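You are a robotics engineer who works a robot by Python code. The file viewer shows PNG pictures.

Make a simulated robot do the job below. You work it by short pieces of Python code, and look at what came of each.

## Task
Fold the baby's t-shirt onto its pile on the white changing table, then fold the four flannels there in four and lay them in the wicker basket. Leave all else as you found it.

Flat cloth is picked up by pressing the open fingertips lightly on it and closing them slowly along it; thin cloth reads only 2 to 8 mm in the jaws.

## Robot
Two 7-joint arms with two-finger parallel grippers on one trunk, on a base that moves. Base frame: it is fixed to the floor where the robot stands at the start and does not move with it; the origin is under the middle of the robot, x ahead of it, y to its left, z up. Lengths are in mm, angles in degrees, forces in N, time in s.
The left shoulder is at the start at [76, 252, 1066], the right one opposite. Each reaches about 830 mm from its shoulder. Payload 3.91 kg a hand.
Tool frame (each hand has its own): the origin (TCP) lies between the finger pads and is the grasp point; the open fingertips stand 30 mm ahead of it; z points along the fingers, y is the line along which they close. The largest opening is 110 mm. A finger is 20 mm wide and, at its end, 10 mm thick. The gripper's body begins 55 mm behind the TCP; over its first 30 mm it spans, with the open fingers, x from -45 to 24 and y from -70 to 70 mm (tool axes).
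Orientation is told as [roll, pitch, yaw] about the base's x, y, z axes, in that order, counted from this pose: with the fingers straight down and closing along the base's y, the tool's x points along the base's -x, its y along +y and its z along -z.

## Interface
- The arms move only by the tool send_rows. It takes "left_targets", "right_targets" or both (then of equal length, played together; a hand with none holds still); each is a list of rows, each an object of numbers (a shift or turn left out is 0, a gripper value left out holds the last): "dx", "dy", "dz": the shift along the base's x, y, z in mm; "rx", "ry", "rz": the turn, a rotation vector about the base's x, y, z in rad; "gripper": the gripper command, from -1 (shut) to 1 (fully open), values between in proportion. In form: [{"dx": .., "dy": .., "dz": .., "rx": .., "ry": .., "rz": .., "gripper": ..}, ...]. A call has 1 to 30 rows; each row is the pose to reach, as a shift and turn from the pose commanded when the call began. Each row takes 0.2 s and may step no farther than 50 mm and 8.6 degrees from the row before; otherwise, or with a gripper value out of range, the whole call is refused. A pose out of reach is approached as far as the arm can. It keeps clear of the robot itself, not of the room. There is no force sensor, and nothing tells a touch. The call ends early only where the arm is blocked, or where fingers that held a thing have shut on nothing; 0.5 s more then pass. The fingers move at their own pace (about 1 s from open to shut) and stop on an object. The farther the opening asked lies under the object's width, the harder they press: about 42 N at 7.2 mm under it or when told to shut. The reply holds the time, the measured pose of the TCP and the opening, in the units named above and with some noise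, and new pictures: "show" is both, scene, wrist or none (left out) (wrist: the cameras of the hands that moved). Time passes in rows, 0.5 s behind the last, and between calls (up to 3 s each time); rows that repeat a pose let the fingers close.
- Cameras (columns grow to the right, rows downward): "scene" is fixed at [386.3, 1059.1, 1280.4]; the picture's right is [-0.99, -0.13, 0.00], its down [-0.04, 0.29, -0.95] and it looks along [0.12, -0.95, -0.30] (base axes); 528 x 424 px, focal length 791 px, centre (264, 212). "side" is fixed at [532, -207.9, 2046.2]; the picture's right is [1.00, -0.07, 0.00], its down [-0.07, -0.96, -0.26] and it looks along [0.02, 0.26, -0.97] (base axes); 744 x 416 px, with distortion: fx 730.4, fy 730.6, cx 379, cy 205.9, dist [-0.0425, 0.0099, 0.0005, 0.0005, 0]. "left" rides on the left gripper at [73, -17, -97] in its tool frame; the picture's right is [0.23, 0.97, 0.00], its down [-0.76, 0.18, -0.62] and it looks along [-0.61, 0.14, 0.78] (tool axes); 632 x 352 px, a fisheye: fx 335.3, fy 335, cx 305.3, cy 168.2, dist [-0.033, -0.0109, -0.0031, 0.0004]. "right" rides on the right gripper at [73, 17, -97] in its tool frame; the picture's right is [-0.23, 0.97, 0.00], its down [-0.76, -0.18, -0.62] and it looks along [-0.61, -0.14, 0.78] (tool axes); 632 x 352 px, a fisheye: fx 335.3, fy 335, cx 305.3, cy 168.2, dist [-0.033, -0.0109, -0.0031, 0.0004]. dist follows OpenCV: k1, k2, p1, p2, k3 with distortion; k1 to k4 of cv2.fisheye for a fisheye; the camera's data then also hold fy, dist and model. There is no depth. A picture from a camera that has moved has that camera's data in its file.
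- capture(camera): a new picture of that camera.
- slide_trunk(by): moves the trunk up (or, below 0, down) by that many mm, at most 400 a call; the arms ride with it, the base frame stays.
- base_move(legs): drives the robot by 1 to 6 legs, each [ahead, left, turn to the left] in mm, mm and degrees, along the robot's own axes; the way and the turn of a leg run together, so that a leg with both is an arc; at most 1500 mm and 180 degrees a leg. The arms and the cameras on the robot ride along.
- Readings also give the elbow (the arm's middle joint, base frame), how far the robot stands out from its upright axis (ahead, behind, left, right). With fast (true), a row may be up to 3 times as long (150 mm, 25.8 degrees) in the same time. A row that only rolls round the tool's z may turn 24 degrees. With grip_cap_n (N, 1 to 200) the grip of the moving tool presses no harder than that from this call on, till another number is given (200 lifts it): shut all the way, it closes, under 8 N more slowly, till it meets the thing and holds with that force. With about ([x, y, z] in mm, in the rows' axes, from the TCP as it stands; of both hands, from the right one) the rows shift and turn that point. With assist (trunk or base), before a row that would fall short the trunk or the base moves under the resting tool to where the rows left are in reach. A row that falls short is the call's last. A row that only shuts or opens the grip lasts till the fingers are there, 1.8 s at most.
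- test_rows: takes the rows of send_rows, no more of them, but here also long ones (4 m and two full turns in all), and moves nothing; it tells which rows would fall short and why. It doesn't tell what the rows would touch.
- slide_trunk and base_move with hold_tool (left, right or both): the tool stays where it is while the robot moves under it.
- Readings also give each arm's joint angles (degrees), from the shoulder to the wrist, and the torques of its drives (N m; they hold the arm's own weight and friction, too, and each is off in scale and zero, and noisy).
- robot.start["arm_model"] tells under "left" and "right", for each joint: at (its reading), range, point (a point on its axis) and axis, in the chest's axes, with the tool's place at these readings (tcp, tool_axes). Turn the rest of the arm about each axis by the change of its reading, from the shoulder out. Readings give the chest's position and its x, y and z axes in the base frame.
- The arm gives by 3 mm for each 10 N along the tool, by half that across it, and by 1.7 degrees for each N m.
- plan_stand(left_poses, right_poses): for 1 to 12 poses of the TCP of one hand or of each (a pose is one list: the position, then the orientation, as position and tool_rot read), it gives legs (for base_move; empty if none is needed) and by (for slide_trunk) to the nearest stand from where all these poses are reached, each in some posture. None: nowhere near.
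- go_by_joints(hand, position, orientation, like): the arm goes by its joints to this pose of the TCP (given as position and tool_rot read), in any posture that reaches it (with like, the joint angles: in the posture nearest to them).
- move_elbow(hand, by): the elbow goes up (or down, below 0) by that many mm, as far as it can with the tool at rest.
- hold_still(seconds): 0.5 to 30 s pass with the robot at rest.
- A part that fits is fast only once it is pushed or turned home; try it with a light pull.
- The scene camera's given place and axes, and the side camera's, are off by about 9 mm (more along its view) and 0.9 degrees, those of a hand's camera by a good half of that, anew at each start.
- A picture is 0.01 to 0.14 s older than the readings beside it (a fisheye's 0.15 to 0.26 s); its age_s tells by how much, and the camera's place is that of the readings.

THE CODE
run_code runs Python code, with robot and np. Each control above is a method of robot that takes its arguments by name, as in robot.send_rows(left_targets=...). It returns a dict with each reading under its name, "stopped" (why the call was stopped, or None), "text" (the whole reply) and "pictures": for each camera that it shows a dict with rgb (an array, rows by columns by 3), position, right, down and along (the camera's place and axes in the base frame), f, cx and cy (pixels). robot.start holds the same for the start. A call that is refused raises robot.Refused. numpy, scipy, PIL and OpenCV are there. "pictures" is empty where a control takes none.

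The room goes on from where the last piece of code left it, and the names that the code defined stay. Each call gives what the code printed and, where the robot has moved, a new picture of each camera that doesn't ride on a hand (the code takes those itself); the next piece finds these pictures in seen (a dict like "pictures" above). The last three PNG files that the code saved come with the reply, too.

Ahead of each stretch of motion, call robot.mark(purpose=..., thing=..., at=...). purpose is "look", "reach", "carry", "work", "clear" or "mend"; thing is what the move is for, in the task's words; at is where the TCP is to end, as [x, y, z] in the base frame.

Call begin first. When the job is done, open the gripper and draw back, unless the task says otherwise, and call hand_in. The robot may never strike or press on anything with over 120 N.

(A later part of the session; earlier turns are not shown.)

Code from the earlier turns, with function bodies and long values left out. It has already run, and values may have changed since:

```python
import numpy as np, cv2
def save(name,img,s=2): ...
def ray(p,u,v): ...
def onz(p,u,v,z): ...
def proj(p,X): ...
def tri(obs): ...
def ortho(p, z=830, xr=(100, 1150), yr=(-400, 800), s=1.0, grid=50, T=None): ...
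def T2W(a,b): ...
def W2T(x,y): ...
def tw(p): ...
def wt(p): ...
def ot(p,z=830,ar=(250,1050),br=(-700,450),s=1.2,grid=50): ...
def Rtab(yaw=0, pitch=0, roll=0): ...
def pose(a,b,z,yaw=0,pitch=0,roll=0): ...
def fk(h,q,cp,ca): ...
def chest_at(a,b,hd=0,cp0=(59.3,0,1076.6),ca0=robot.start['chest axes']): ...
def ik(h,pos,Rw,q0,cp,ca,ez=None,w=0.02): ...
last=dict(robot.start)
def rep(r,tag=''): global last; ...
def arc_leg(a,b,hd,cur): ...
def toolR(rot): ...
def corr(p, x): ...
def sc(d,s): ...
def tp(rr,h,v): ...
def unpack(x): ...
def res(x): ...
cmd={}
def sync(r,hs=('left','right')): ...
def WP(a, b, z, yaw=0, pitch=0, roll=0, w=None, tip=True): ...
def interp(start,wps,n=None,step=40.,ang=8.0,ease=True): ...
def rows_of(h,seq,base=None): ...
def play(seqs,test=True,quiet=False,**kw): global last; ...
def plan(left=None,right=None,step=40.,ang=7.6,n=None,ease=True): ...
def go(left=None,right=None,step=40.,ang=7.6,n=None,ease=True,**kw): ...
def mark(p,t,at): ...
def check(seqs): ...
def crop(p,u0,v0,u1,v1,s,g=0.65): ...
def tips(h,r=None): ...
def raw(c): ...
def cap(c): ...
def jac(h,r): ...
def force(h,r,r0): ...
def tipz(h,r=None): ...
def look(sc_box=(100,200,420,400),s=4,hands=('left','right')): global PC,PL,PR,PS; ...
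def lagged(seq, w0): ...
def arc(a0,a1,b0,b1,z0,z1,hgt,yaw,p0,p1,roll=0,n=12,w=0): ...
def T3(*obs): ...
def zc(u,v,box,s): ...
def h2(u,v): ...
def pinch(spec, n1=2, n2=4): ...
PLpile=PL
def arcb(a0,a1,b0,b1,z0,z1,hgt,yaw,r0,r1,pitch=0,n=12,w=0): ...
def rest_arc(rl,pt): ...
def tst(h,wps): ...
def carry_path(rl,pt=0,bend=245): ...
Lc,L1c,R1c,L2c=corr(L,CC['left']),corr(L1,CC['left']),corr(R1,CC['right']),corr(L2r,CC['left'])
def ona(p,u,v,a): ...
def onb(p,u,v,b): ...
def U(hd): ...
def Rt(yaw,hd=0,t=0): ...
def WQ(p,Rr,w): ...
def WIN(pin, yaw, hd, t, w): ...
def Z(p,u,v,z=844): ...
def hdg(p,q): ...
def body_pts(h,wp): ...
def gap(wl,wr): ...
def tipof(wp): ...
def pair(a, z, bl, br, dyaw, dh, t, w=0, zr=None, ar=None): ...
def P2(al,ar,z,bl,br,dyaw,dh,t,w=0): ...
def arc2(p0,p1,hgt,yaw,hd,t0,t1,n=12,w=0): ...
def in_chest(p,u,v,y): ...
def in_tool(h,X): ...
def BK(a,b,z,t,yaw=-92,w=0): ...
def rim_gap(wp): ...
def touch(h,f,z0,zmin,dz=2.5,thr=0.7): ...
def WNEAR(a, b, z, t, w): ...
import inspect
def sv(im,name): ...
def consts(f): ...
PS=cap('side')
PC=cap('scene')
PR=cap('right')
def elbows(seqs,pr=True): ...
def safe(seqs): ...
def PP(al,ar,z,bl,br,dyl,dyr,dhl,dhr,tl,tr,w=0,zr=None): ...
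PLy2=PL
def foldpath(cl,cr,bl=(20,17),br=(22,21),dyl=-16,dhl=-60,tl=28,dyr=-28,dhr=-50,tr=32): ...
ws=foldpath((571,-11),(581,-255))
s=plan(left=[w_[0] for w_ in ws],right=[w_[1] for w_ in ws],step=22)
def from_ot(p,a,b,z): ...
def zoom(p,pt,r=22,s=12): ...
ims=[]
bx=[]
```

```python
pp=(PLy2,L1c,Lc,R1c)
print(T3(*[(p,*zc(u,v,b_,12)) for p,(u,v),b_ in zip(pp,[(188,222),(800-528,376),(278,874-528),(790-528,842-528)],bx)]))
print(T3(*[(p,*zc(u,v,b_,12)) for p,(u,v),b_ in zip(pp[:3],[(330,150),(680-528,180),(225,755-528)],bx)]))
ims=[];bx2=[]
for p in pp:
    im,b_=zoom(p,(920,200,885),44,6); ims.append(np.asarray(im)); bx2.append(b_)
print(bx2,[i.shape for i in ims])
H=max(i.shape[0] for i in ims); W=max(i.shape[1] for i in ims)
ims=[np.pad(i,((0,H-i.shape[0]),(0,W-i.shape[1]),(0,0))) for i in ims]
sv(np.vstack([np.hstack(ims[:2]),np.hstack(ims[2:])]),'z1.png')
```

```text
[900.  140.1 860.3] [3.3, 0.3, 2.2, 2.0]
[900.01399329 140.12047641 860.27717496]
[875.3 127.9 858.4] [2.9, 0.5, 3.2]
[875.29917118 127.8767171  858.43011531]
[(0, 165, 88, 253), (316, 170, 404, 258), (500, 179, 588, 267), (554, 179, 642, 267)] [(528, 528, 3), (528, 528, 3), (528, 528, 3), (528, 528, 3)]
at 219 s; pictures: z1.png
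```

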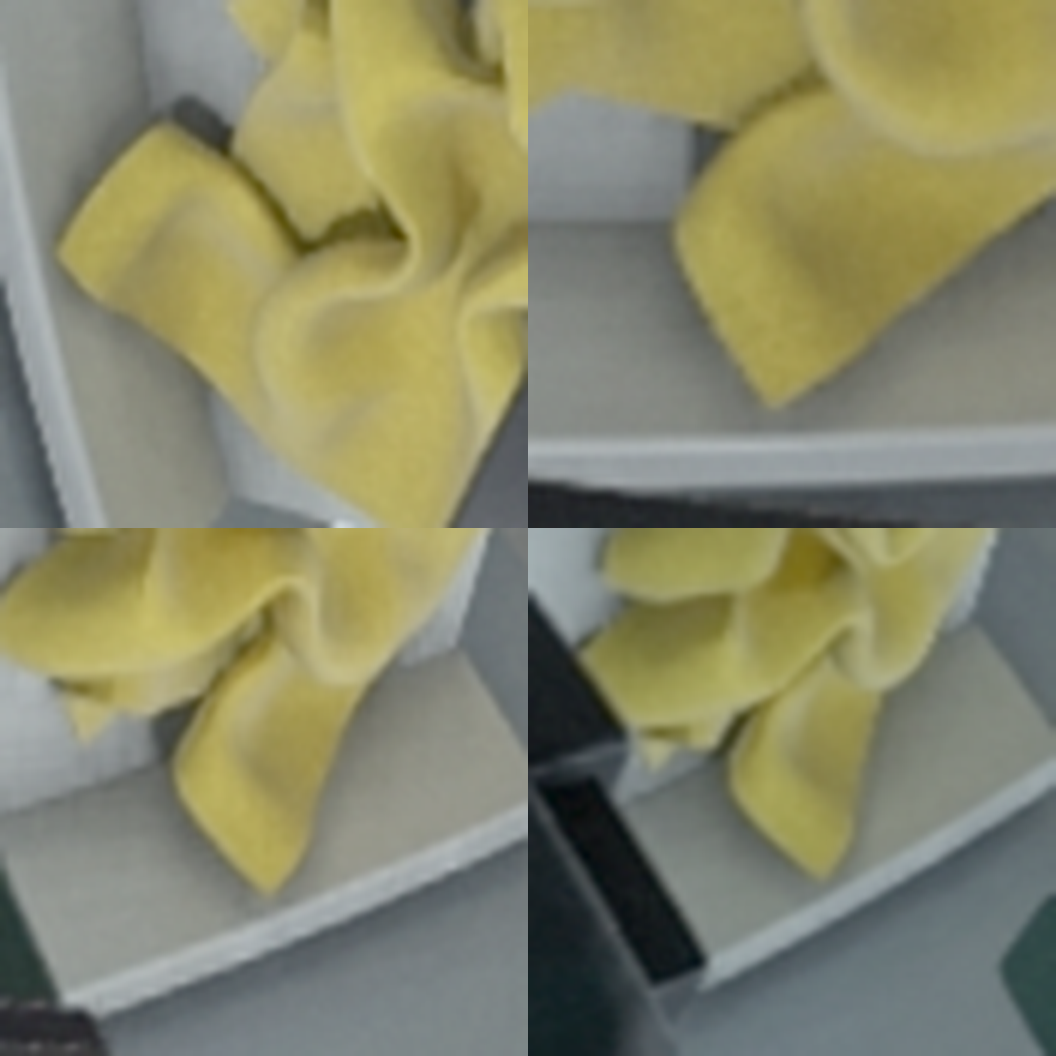

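```python
Yt=T3(*[(p,*zc(u,v,b_,6)) for p,(u,v),b_ in zip(pp,[(57,256),(775-528,408),(272,897-528),(822-528,882-528)],bx2)])
Yb=T3(*[(p,*zc(u,v,b_,6)) for p,(u,v),b_ in zip(pp,[(165,125),(678-528,238),(175,770-528),(730-528,775-528)],bx2)])
# left edge against the board
for p,b_,uvs in [(L1c,bx2[1],[(850-528,360),(930-528,290),(1000-528,235)]),(PLy2,bx2[0],[(105,305),(190,365),(260,440)]),(Lc,bx2[2],[(308,845-528),(330,770-528),(360,700-528)])]:
    for uv in uvs: print([np.round(ona(p,*zc(*uv,b_,6),a)).tolist() for a in (942,930,915)])
# board foot and top
print([np.round(onz(L1c,*zc(u,v,bx2[1],6),z)) for u,v,z in [(600-528,222,840),(800-528,436,935)]])
print([np.round(onz(PLy2,*zc(u,v,bx2[0],6),z)) for u,v,z in [(230,500,840),(145,60,840),(60,400,935)]])
print(T3((L1c,*zc(800-528,436,bx2[1],6)),(Lc,*zc(330,905-528,bx2[2],6))))
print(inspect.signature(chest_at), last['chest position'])
```

```text
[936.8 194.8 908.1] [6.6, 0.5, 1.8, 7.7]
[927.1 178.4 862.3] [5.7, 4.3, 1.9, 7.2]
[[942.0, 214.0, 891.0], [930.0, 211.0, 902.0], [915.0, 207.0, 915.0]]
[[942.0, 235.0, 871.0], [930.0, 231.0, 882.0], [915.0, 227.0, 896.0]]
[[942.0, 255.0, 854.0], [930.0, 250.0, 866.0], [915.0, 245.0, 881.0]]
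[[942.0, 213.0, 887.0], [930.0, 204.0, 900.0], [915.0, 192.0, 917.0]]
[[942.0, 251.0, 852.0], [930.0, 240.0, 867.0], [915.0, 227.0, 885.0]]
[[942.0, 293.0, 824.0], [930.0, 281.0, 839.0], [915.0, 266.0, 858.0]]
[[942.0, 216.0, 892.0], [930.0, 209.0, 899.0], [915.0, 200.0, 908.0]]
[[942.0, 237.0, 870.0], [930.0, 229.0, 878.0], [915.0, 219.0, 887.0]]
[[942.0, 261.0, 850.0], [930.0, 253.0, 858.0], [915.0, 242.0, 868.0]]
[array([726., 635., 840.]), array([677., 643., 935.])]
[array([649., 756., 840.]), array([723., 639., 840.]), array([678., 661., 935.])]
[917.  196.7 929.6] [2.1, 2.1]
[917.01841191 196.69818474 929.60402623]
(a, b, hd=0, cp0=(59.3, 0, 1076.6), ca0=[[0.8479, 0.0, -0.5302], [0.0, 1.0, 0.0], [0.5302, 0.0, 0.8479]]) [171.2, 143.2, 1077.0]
at 219 s; pictures: none, as the robot has not moved
```

```python
def back(wp,d,w,da=0,db=0,dz=0):
    p=tipof(wp); ax=(p-wp[0])/30.
    return WQ(p-ax*d+np.array([da,db,dz]),wp[1],w)
l0,r0=cmd['left'],cmd['right']
relL=[back(l0,0,14,-3,1,0),back(l0,4,22,-6,3,0),back(l0,20,24,-9,4,0),WQ((572,-12,905),Rt(74,-30,20),26)]
relR=[back(r0,0,14,-3,-2,0),back(r0,4,22,-6,-4,0),back(r0,22,24,-9,-6,0),WQ((580,-258,908),Rt(-66,40,24),26)]
wayL=[WQ((640,60,975),Rt(68,-20,10),34),WQ((760,170,985),Rt(56,-10,8),42),WQ((822,203,965),Rt(50,-8,9),46)]
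wayR=[WQ((600,-230,945),Rt(-95,20,10),34),WQ((625,-130,950),Rt(-140,-60,6),40),WQ((634,-18,915),Rt(-177.6,-87.6,10),41)]
sL=relL+interp(relL[-1],wayL,16); sR=relR+interp(relR[-1],wayR,16)
s={'left':sL,'right':sR}
safe(s); check(s); print([int(gap(a_,b_)) for a_,b_ in zip(sL,sR)])
```

```text
left 20 err 0.0 q [137, 19, -97, 62, -81, 88, -90] elbow b 313.0 403.0 z 1148.0 end [ 534.  380. 1148.]
right 20 err 0.0 q [131, 19, -90, 101, -82, 101, 82] elbow b -550.0 -283.0 z 1063.0 end [ 575. -283. 1119.]
every row is in reach
[93, 100, 112, 108, 107, 105, 103, 102, 102, 103, 105, 107, 110, 113, 116, 111, 105, 101, 97, 96]
at 219 s; pictures: scene, side
```

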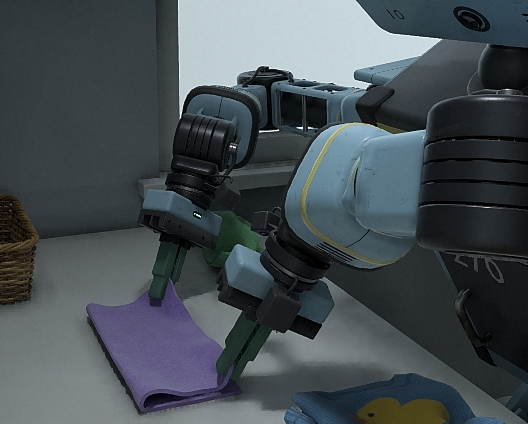

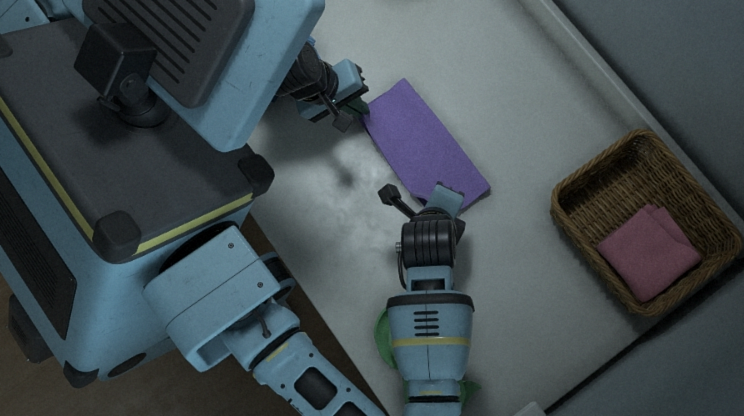

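```python
mark('clear','purple flannel',relR[-1])
r=play({'left':sL[:4],'right':sR[:4]},quiet=True) if False else None
mark('reach','purple flannel',wayR[-1])
r=play(s)
look((0,200,400,424),3)
sv(ot(PS,850,(520,760),(-300,60),3,50),'z2.png')
```

```text
Traceback (most recent call last):
  File "code106", line 4, in <module>
    r=play(s)
  File "code10", line 43, in play
    r=robot.send_rows(**args,**kw)
Refused: row 4 steps farther than a row can; nothing moved
at 219 s; pictures: scene, side
```

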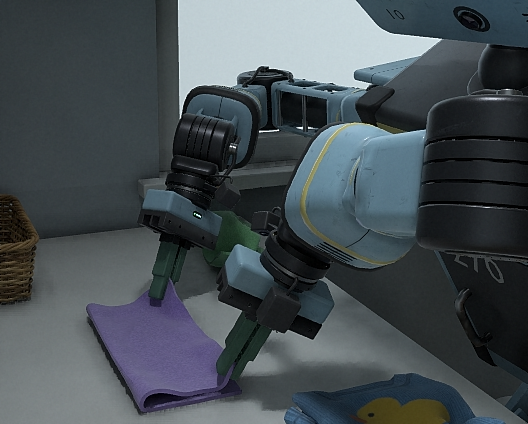

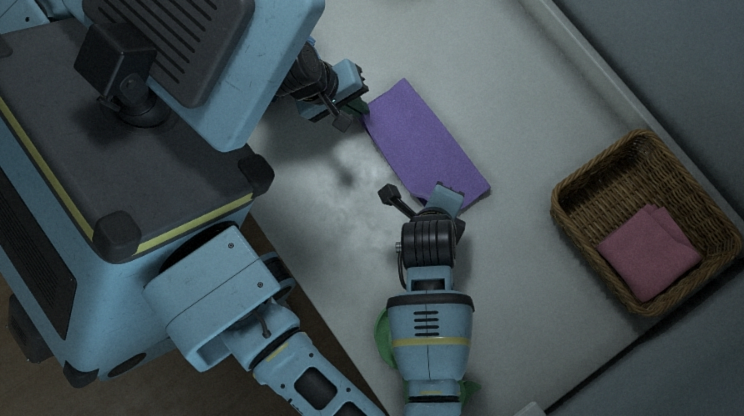

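```python
def steps(seqs):
    for h,s in seqs.items():
        pv=cmd[h]; d=[];an=[]
        for w_ in s:
            d.append(np.linalg.norm(w_[0]-pv[0])); an.append(np.degrees((w_[1]*pv[1].inv()).magnitude())); pv=w_
        print(h,len(s),'max step %.1f ang %.1f'%(max(d),max(an)))
        assert max(d)<50 and max(an)<8.6
relL=[back(l0,0,14,-2,1,0),back(l0,1,22,-5,2,0),back(l0,10,24,-8,4,0),back(l0,26,24,-9,4,2)]
relR=[back(r0,0,14,-2,-1,0),back(r0,1,22,-5,-3,0),back(r0,10,24,-8,-5,0),back(r0,28,24,-9,-6,2)]
wayL=[WQ((575,-8,915),Rt(74,-30,20),26),WQ((640,60,975),Rt(68,-20,10),34),WQ((760,170,985),Rt(56,-10,8),42),WQ((822,203,965),Rt(50,-8,9),46)]
wayR=[WQ((582,-256,915),Rt(-68,40,23),26),WQ((600,-230,945),Rt(-95,20,10),34),WQ((625,-130,950),Rt(-140,-60,6),40),WQ((634,-18,915),Rt(-177.6,-87.6,10),41)]
sL=relL+interp(relL[-1],wayL,17); sR=relR+interp(relR[-1],wayR,17)
s={'left':sL,'right':sR}
steps(s); safe(s)
mark('reach','purple flannel',wayR[-1])
r=play(s)
look((0,200,400,424),3)
sv(ot(PS,850,(520,760),(-300,60),3,50),'z2.png')
```

```text
left 21 max step 26.6 ang 4.0
right 21 max step 22.8 ang 8.1
 t=223.8 stop=None
  left: T[817.0, 202.7, 995.0] w=44.8 q=[138, 19, -97, 62, -81, 88, -90] el=[534, 380, 1147] tq=[28.57, 0.86, 7.61, -1.52, -0.31, -0.06]
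  right: T[633.8, -12.5, 944.9] w=40.7 q=[133, 19, -91, 101, -81, 101, 82] el=[574, -282, 1123] tq=[16.83, 0.32, 6.94, -1.59, 0.05, 0.28]
at 224 s; pictures: scene, side, right.png, z1.png, z2.png
```

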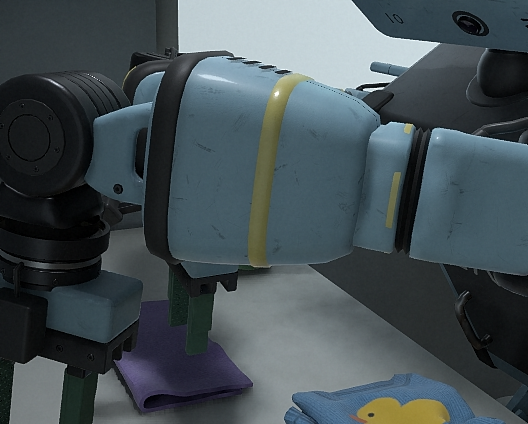

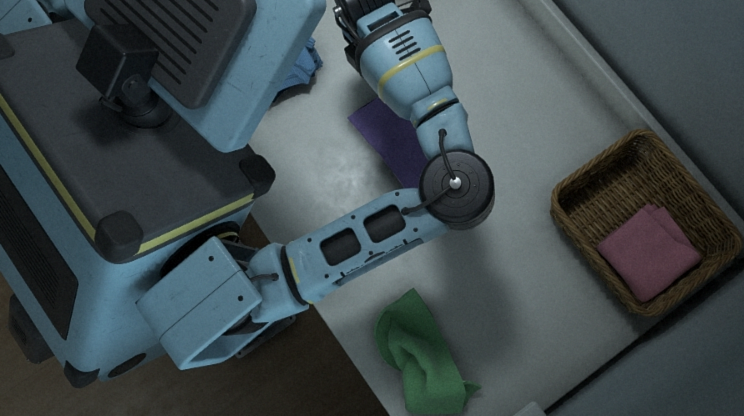

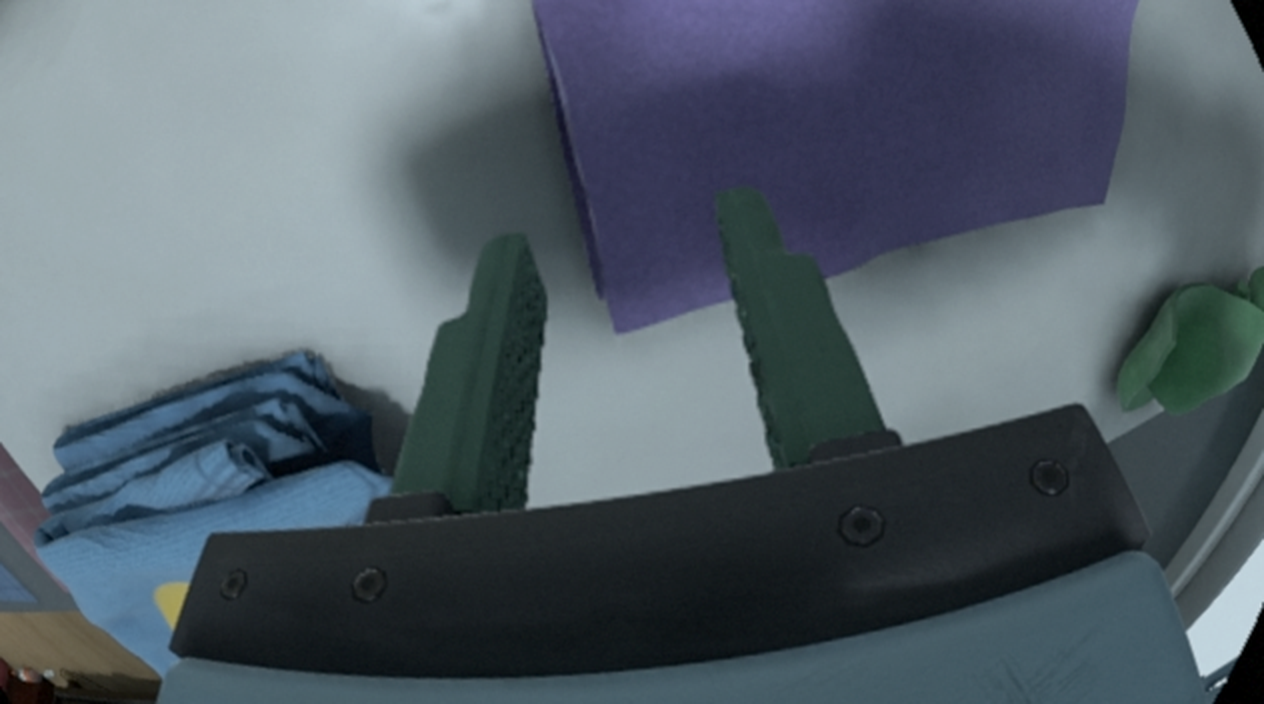

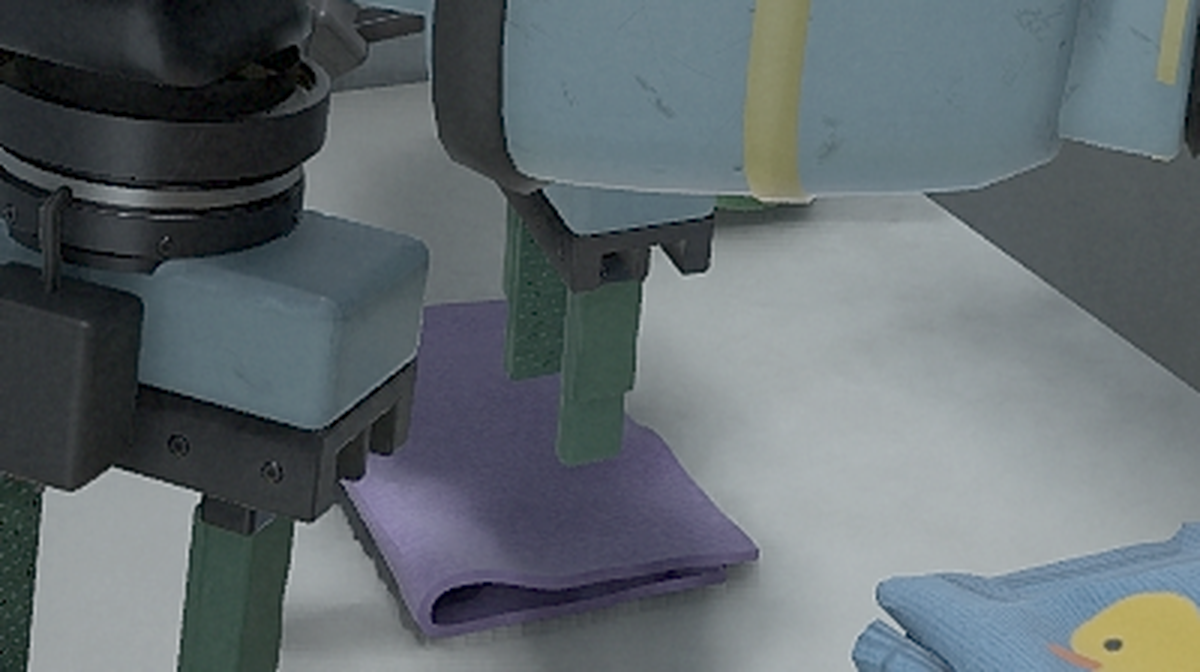

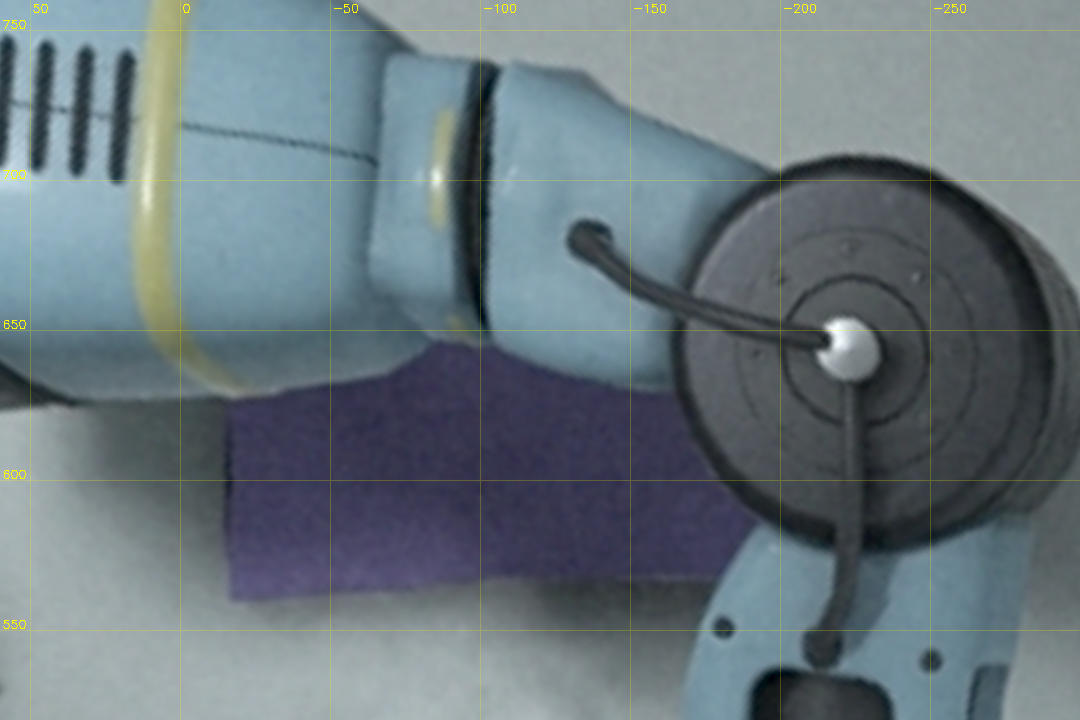

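```python
for u,v,z in [(617,333,850),(598,297,844.6),(570,150,850),(548,60,850),(534,0,850),(1105,203,850),(1125,110,850),(1138,5,850),(920,243,850)]:
    print((u,v),np.round(Z(PR,u,v,z)))
box=(0,200,400,424)
print(np.round(Z(PC,2*zc(420,615,box,3)[0],2*zc(420,615,box,3)[1],852)), np.round(onb(PC,*zc(420,615,box,3),-12)), np.round(onb(PC,*zc(758,550,box,3),-14)))
sv(ot(PR,850,(520,720),(-300,40),3,20),'z2.png')
sv(crop(PL,0,0,632,352,2),'z3.png')
```

```text
(617, 333) [561. -12. 850.]
(598, 297) [575.  -9. 845.]
(570, 150) [634. -12. 850.]
(548, 60) [663. -12. 850.]
(534, 0) [682. -12. 850.]
(1105, 203) [ 561. -255.  850.]
(1125, 110) [ 610. -261.  850.]
(1138, 5) [ 662. -267.  850.]
(920, 243) [ 566. -137.  850.]
[688. -13. 852.] [688. -12. 852.] [563. -14. 849.]
at 224 s; pictures: z2.png, z3.png
```

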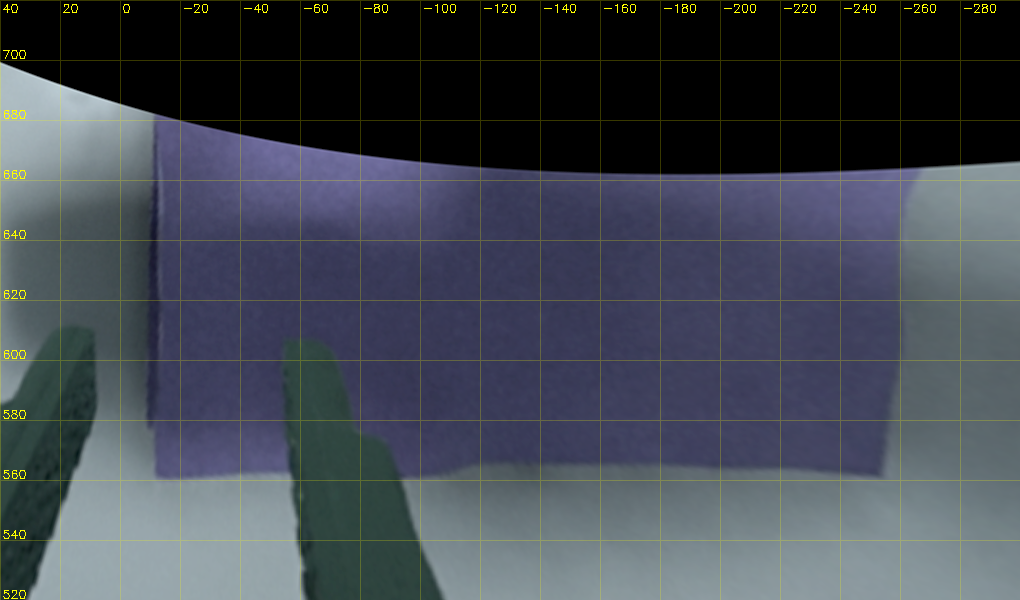

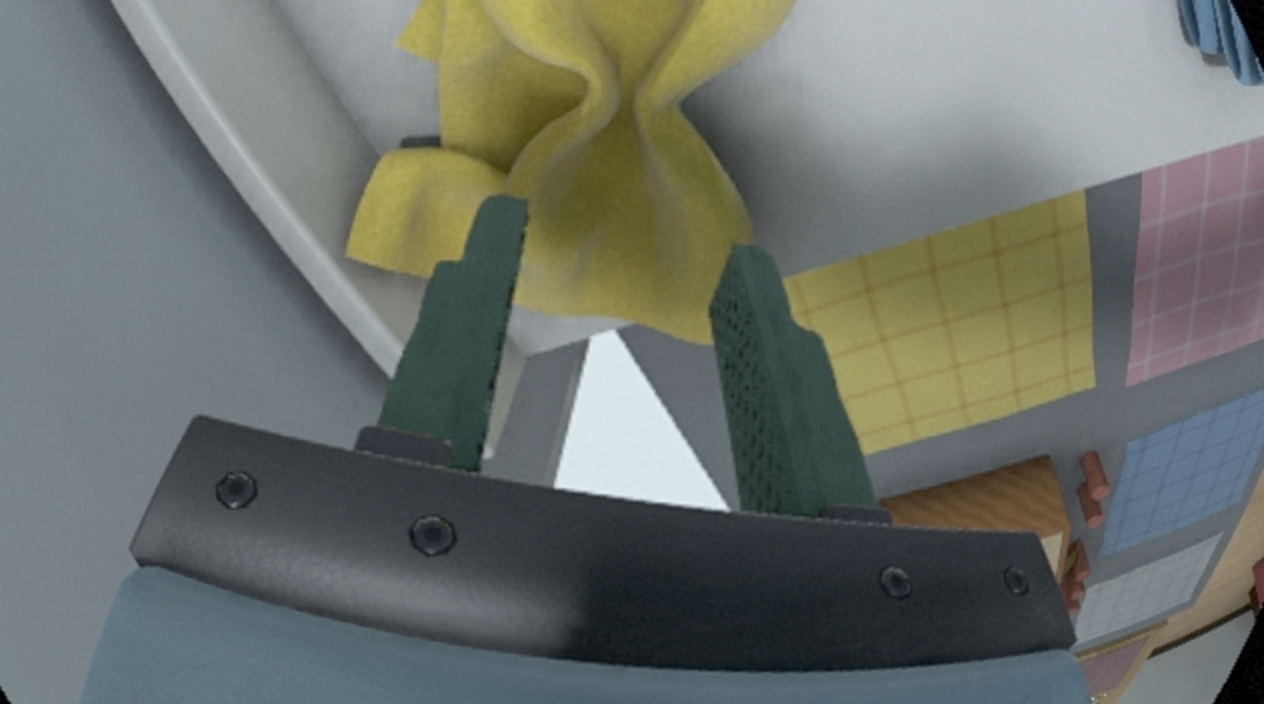

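```python
pin=[622,-42,847.5]; Y,HD=-179,-89
w0=WIN(pin,Y,HD,10,41); print(tipof(w0),tipof(WIN(pin,Y,HD,10,0)))
up=WIN([622,-42,868],Y,HD,10,41)
mark('reach','purple flannel',w0)
r=play({'right':interp(cmd['right'],[up],2,ease=False)+interp(up,[w0],3)})
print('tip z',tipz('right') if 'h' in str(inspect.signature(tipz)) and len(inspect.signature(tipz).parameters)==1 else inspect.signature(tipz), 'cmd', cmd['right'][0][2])
PR=cap('right'); sv(crop(PR,0,0,632,352,2),'right.png')
```

```text
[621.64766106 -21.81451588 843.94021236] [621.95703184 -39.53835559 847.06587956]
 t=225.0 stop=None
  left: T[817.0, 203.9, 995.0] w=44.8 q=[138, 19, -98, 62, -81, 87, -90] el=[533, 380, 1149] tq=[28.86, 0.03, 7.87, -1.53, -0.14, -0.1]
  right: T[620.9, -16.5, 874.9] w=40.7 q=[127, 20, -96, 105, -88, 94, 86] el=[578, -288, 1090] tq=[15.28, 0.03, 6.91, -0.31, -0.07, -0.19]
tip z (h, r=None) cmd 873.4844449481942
at 225 s; pictures: scene, side, right.png
```

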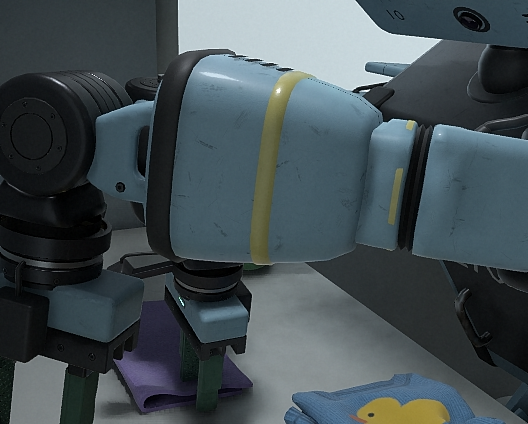

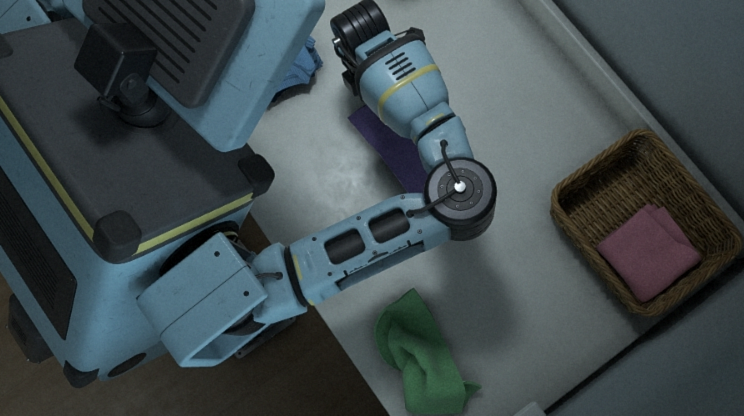

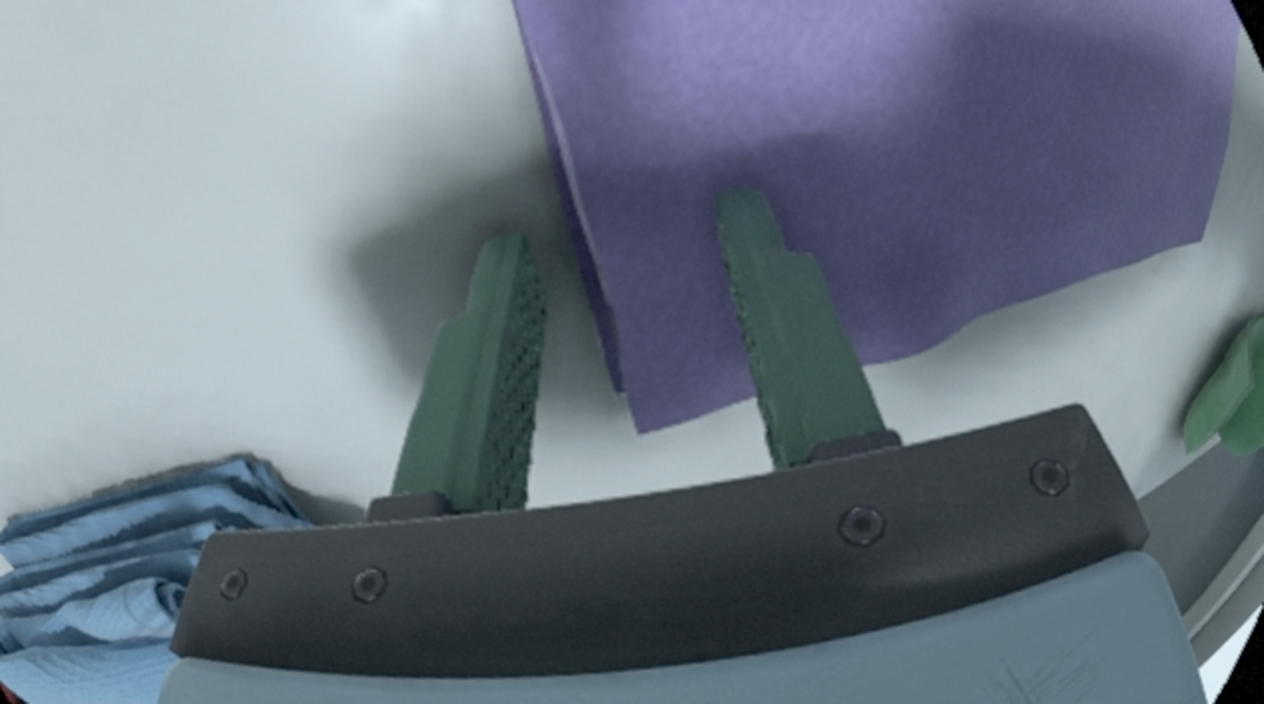

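```python
mark('work','purple flannel',WIN(pin,Y,HD,10,0))
r=play({'right':lagged(interp(cmd['right'],[WIN(pin,Y,HD,10,0)],6,ease=False),41)})
look((100,280,300,424),6,hands=('right',))
```

```text
t=231.5 stop=None
  left: T[817.0, 204.1, 994.9] w=44.8 q=[138, 19, -97, 62, -81, 87, -90] el=[533, 380, 1149] tq=[28.62, 0.0, 8.41, -1.73, -0.17, -0.05]
  right: T[621.8, -33.4, 877.1] w=6.5 q=[127, 23, -96, 107, -87, 95, 86] el=[574, -304, 1091] tq=[16.0, 0.49, 6.07, -0.25, -0.11, 0.22]
at 232 s; pictures: scene, side, right.png, z1.png
```

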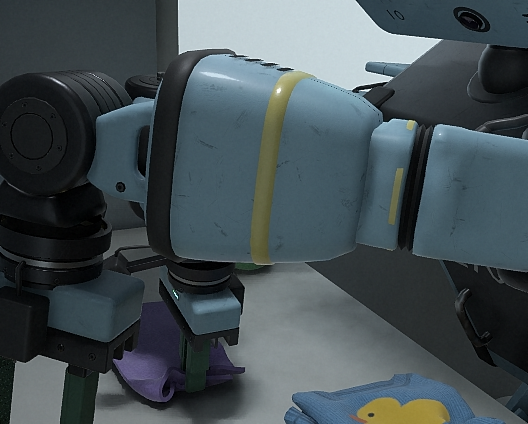

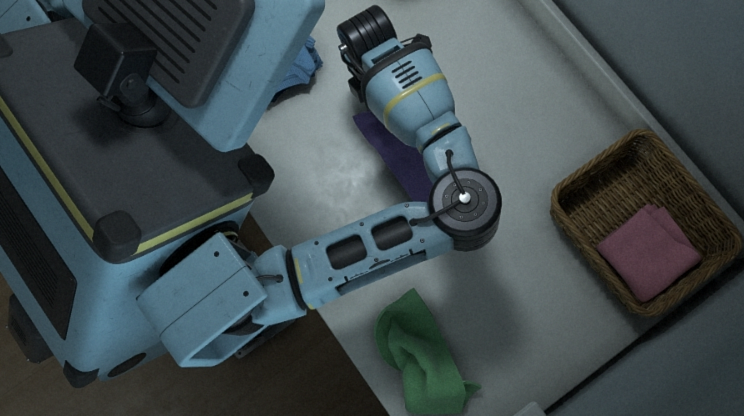

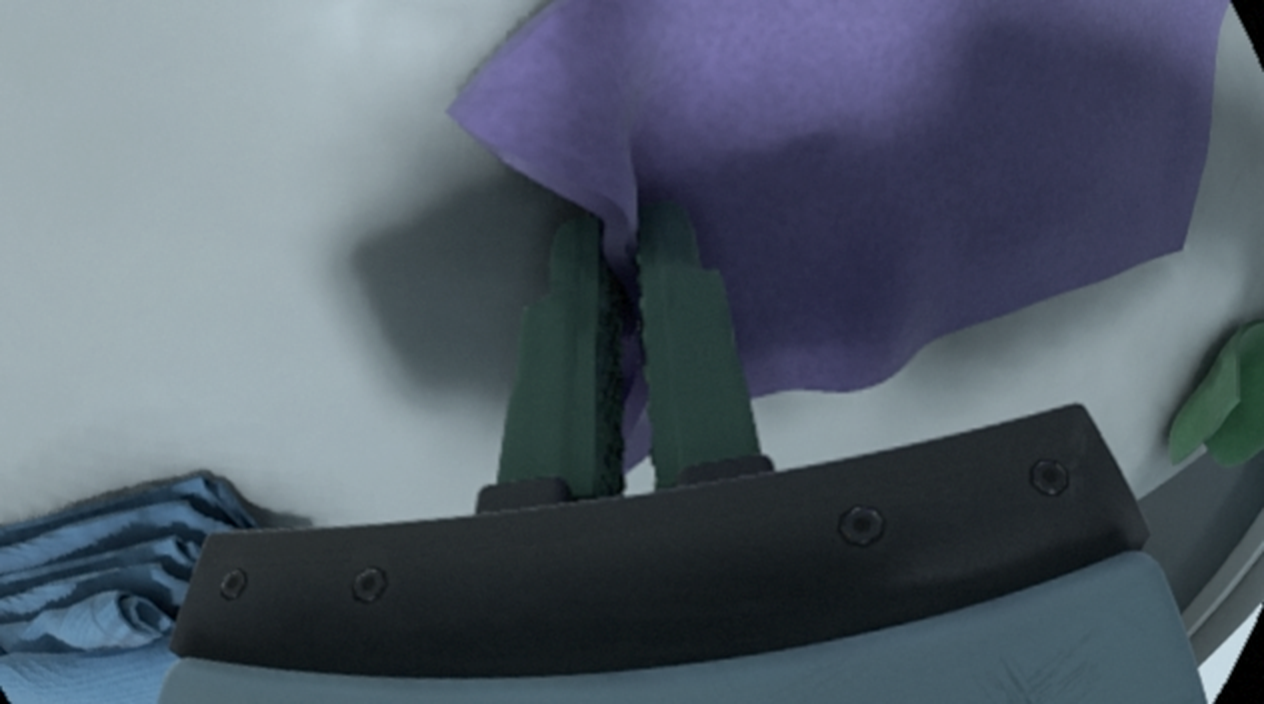

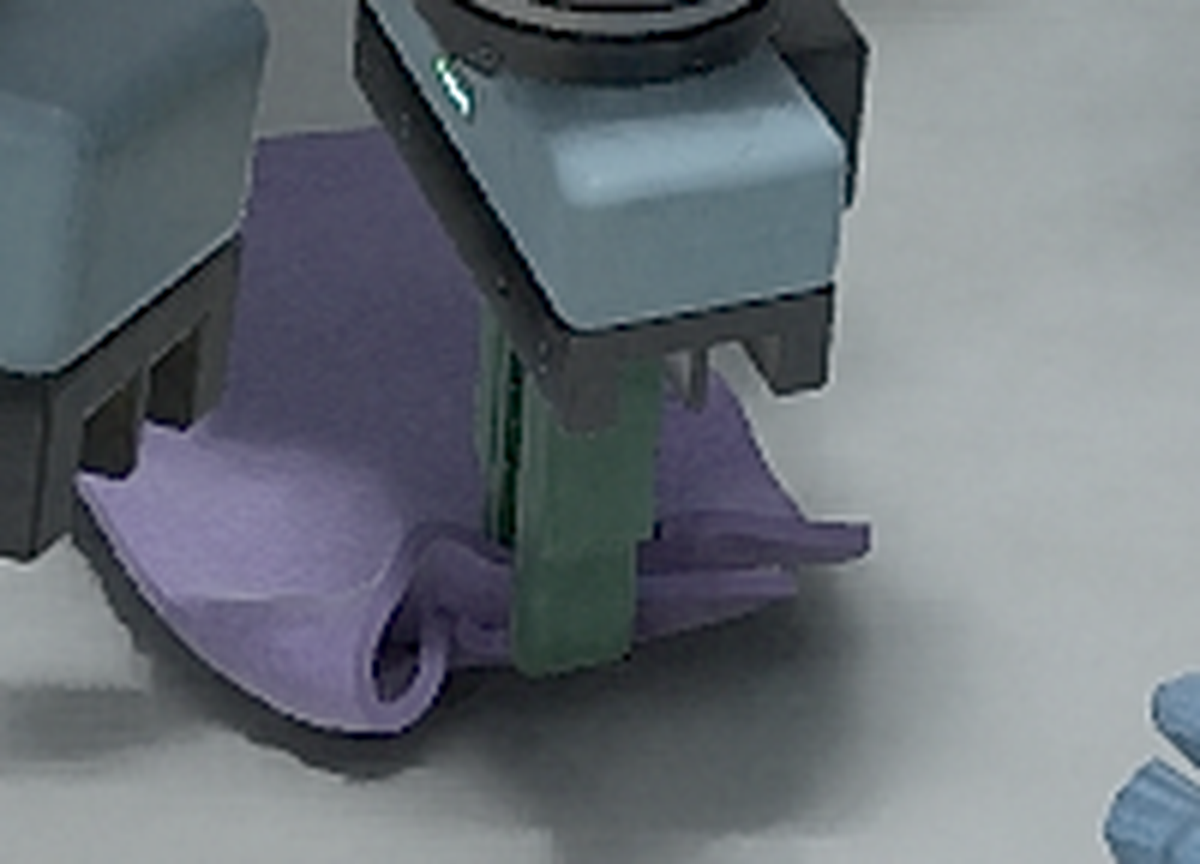

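```python
p0=tipof(cmd['right'])
s={'right':arc2(p0,(626,-226,872),78,Y,HD,10,-27,14)}
steps(s); safe(s)
mark('work','purple flannel',s['right'][-1])
r=play(s)
look((60,240,260,424),5,hands=('right',))
sv(ot(PS,858,(520,760),(-330,-60),4,20),'z2.png')
```

```text
right 14 max step 22.4 ang 2.6
 t=234.8 stop=None
  left: T[817.0, 204.0, 995.0] w=44.8 q=[138, 19, -97, 62, -81, 87, -90] el=[533, 380, 1149] tq=[28.57, -0.39, 7.83, -1.38, -0.18, -0.11]
  right: T[625.9, -239.3, 898.8] w=6.1 q=[116, 74, -82, 116, -71, 74, 42] el=[390, -522, 1056] tq=[11.52, 0.82, 7.4, 0.73, 0.15, -0.24]
at 235 s; pictures: scene, side, right.png, z1.png, z2.png
```

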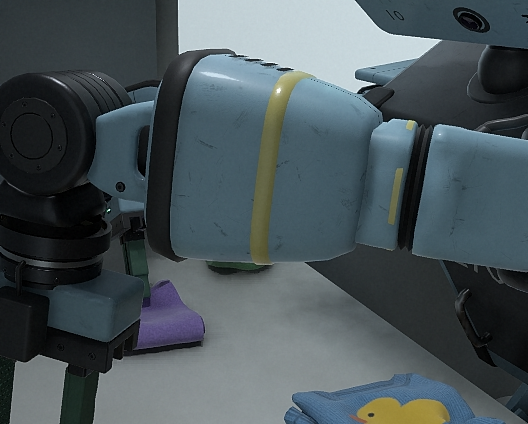

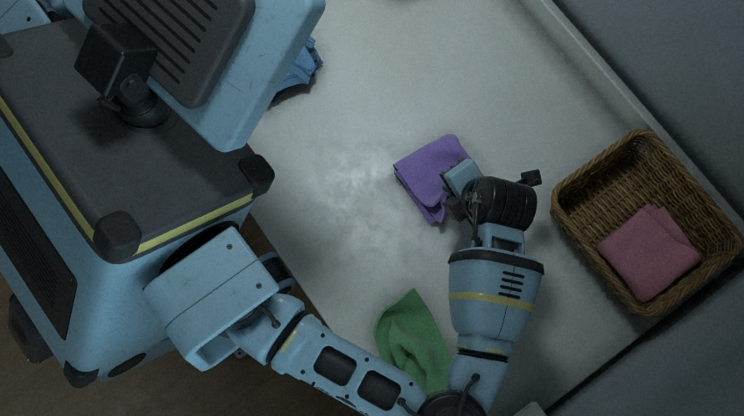

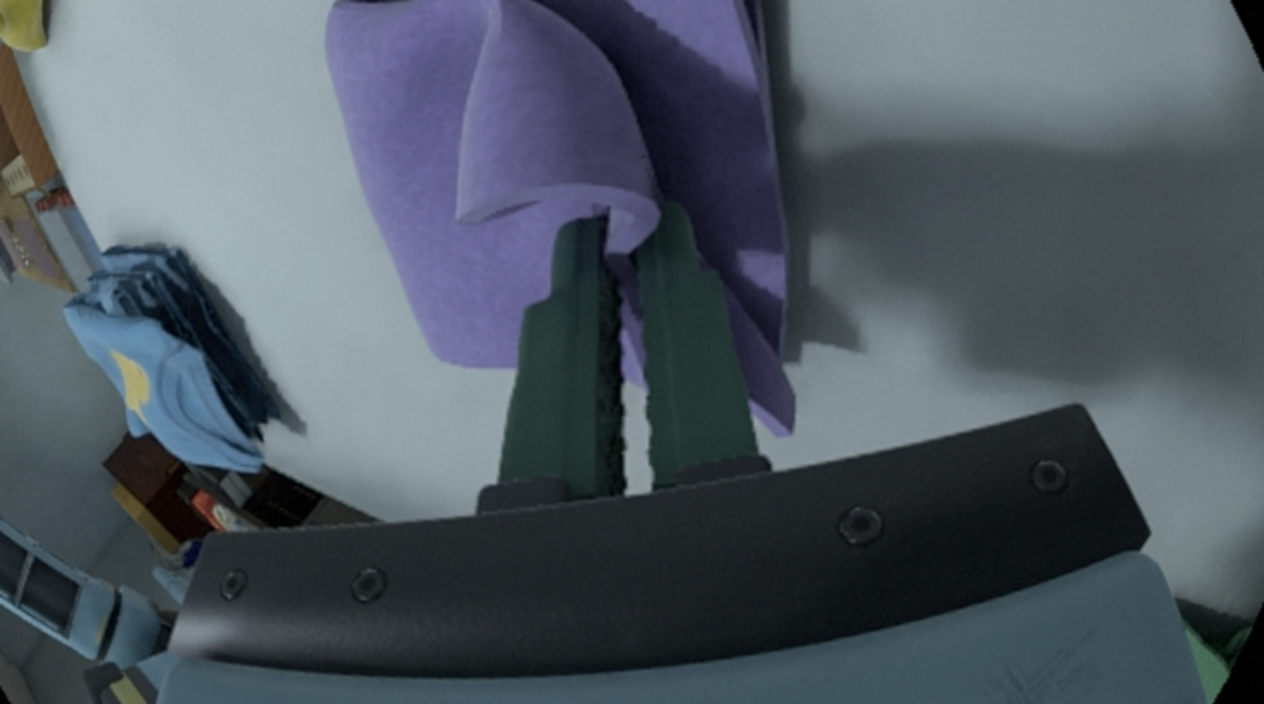

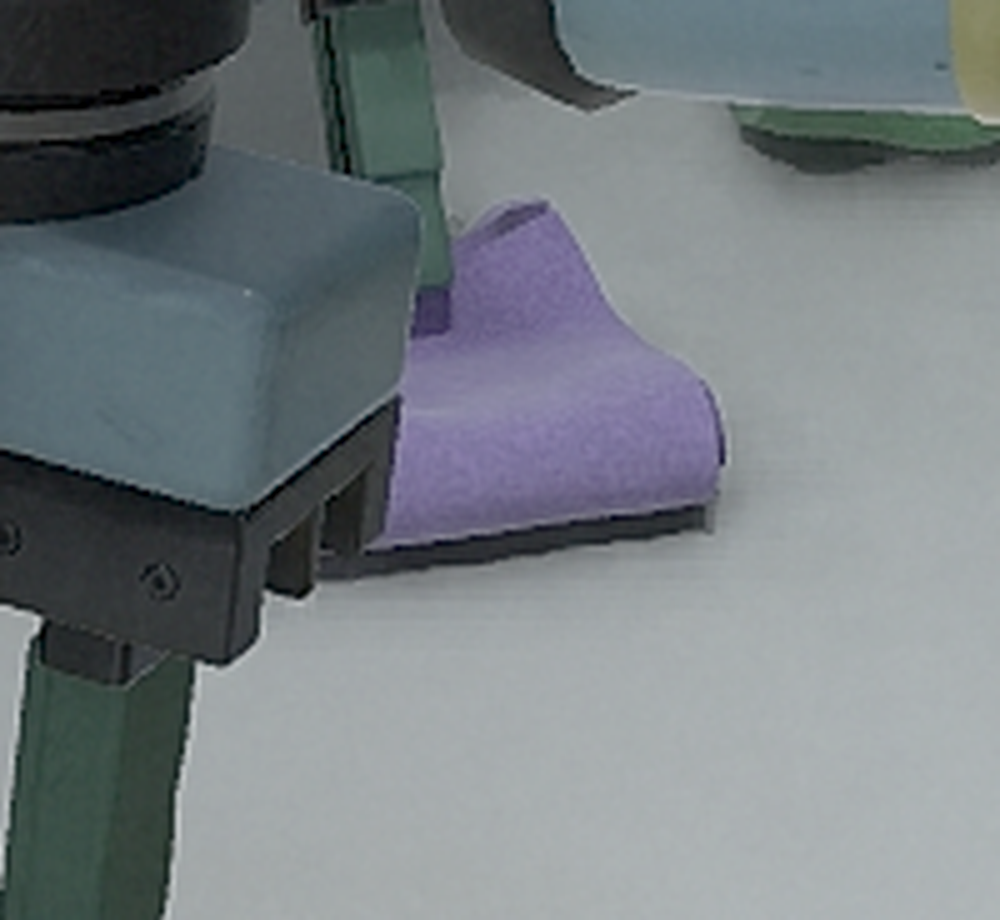

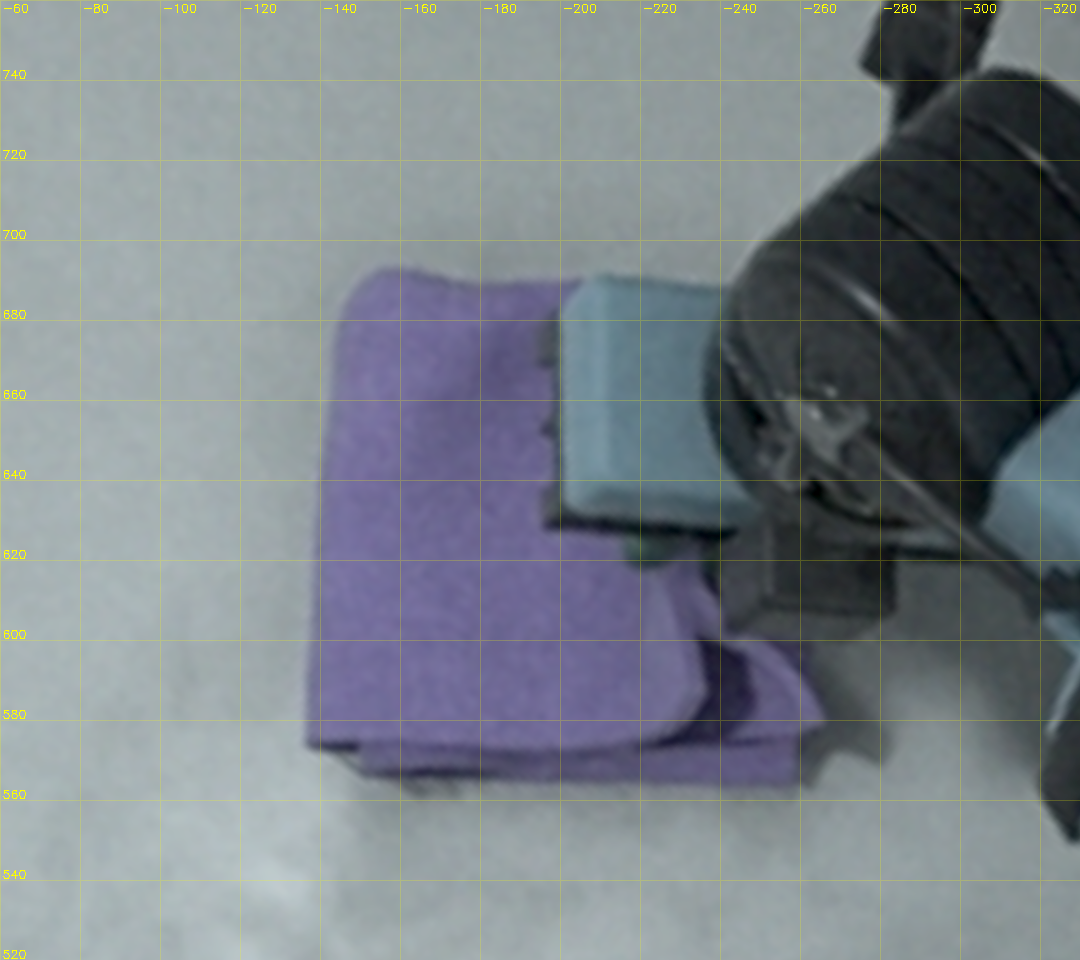

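```python
def SF(a,b,z,t,w): return WQ((a,b,z),Rt(Y,HD,t),w)
seq=[SF(626,-227,873,-27,12),SF(626,-230,875,-27,22),SF(627,-238,876,-26,24),SF(628,-251,874,-23,24),SF(629,-265,870,-19,24),SF(630,-278,867,-15,24),SF(630,-288,868,-11,26),SF(630,-292,884,-7,34),SF(630,-280,912,-2,44),SF(630,-250,932,3,52),SF(630,-210,938,8,58),SF(630,-172,932,11,60),SF(630,-152,922,12,60)]
s={'right':seq}; steps(s); safe(s)
mark('work','purple flannel',seq[6])
r=play(s)
look((60,240,260,424),5,hands=('right',))
sv(ot(PR,860,(520,760),(-330,-60),4,20),'z2.png')
```

```text
right 13 max step 43.0 ang 5.0
 t=238.1 stop=None
  left: T[817.1, 203.9, 994.9] w=44.8 q=[138, 19, -97, 62, -81, 87, -90] el=[533, 380, 1149] tq=[28.41, 0.53, 7.9, -1.51, -0.2, -0.07]
  right: T[629.7, -145.8, 951.3] w=61.2 q=[135, 41, -93, 114, -82, 103, 75] el=[527, -398, 1125] tq=[14.51, -0.19, 6.88, -0.51, -0.18, 0.14]
at 238 s; pictures: scene, side, right.png, z1.png, z2.png
```

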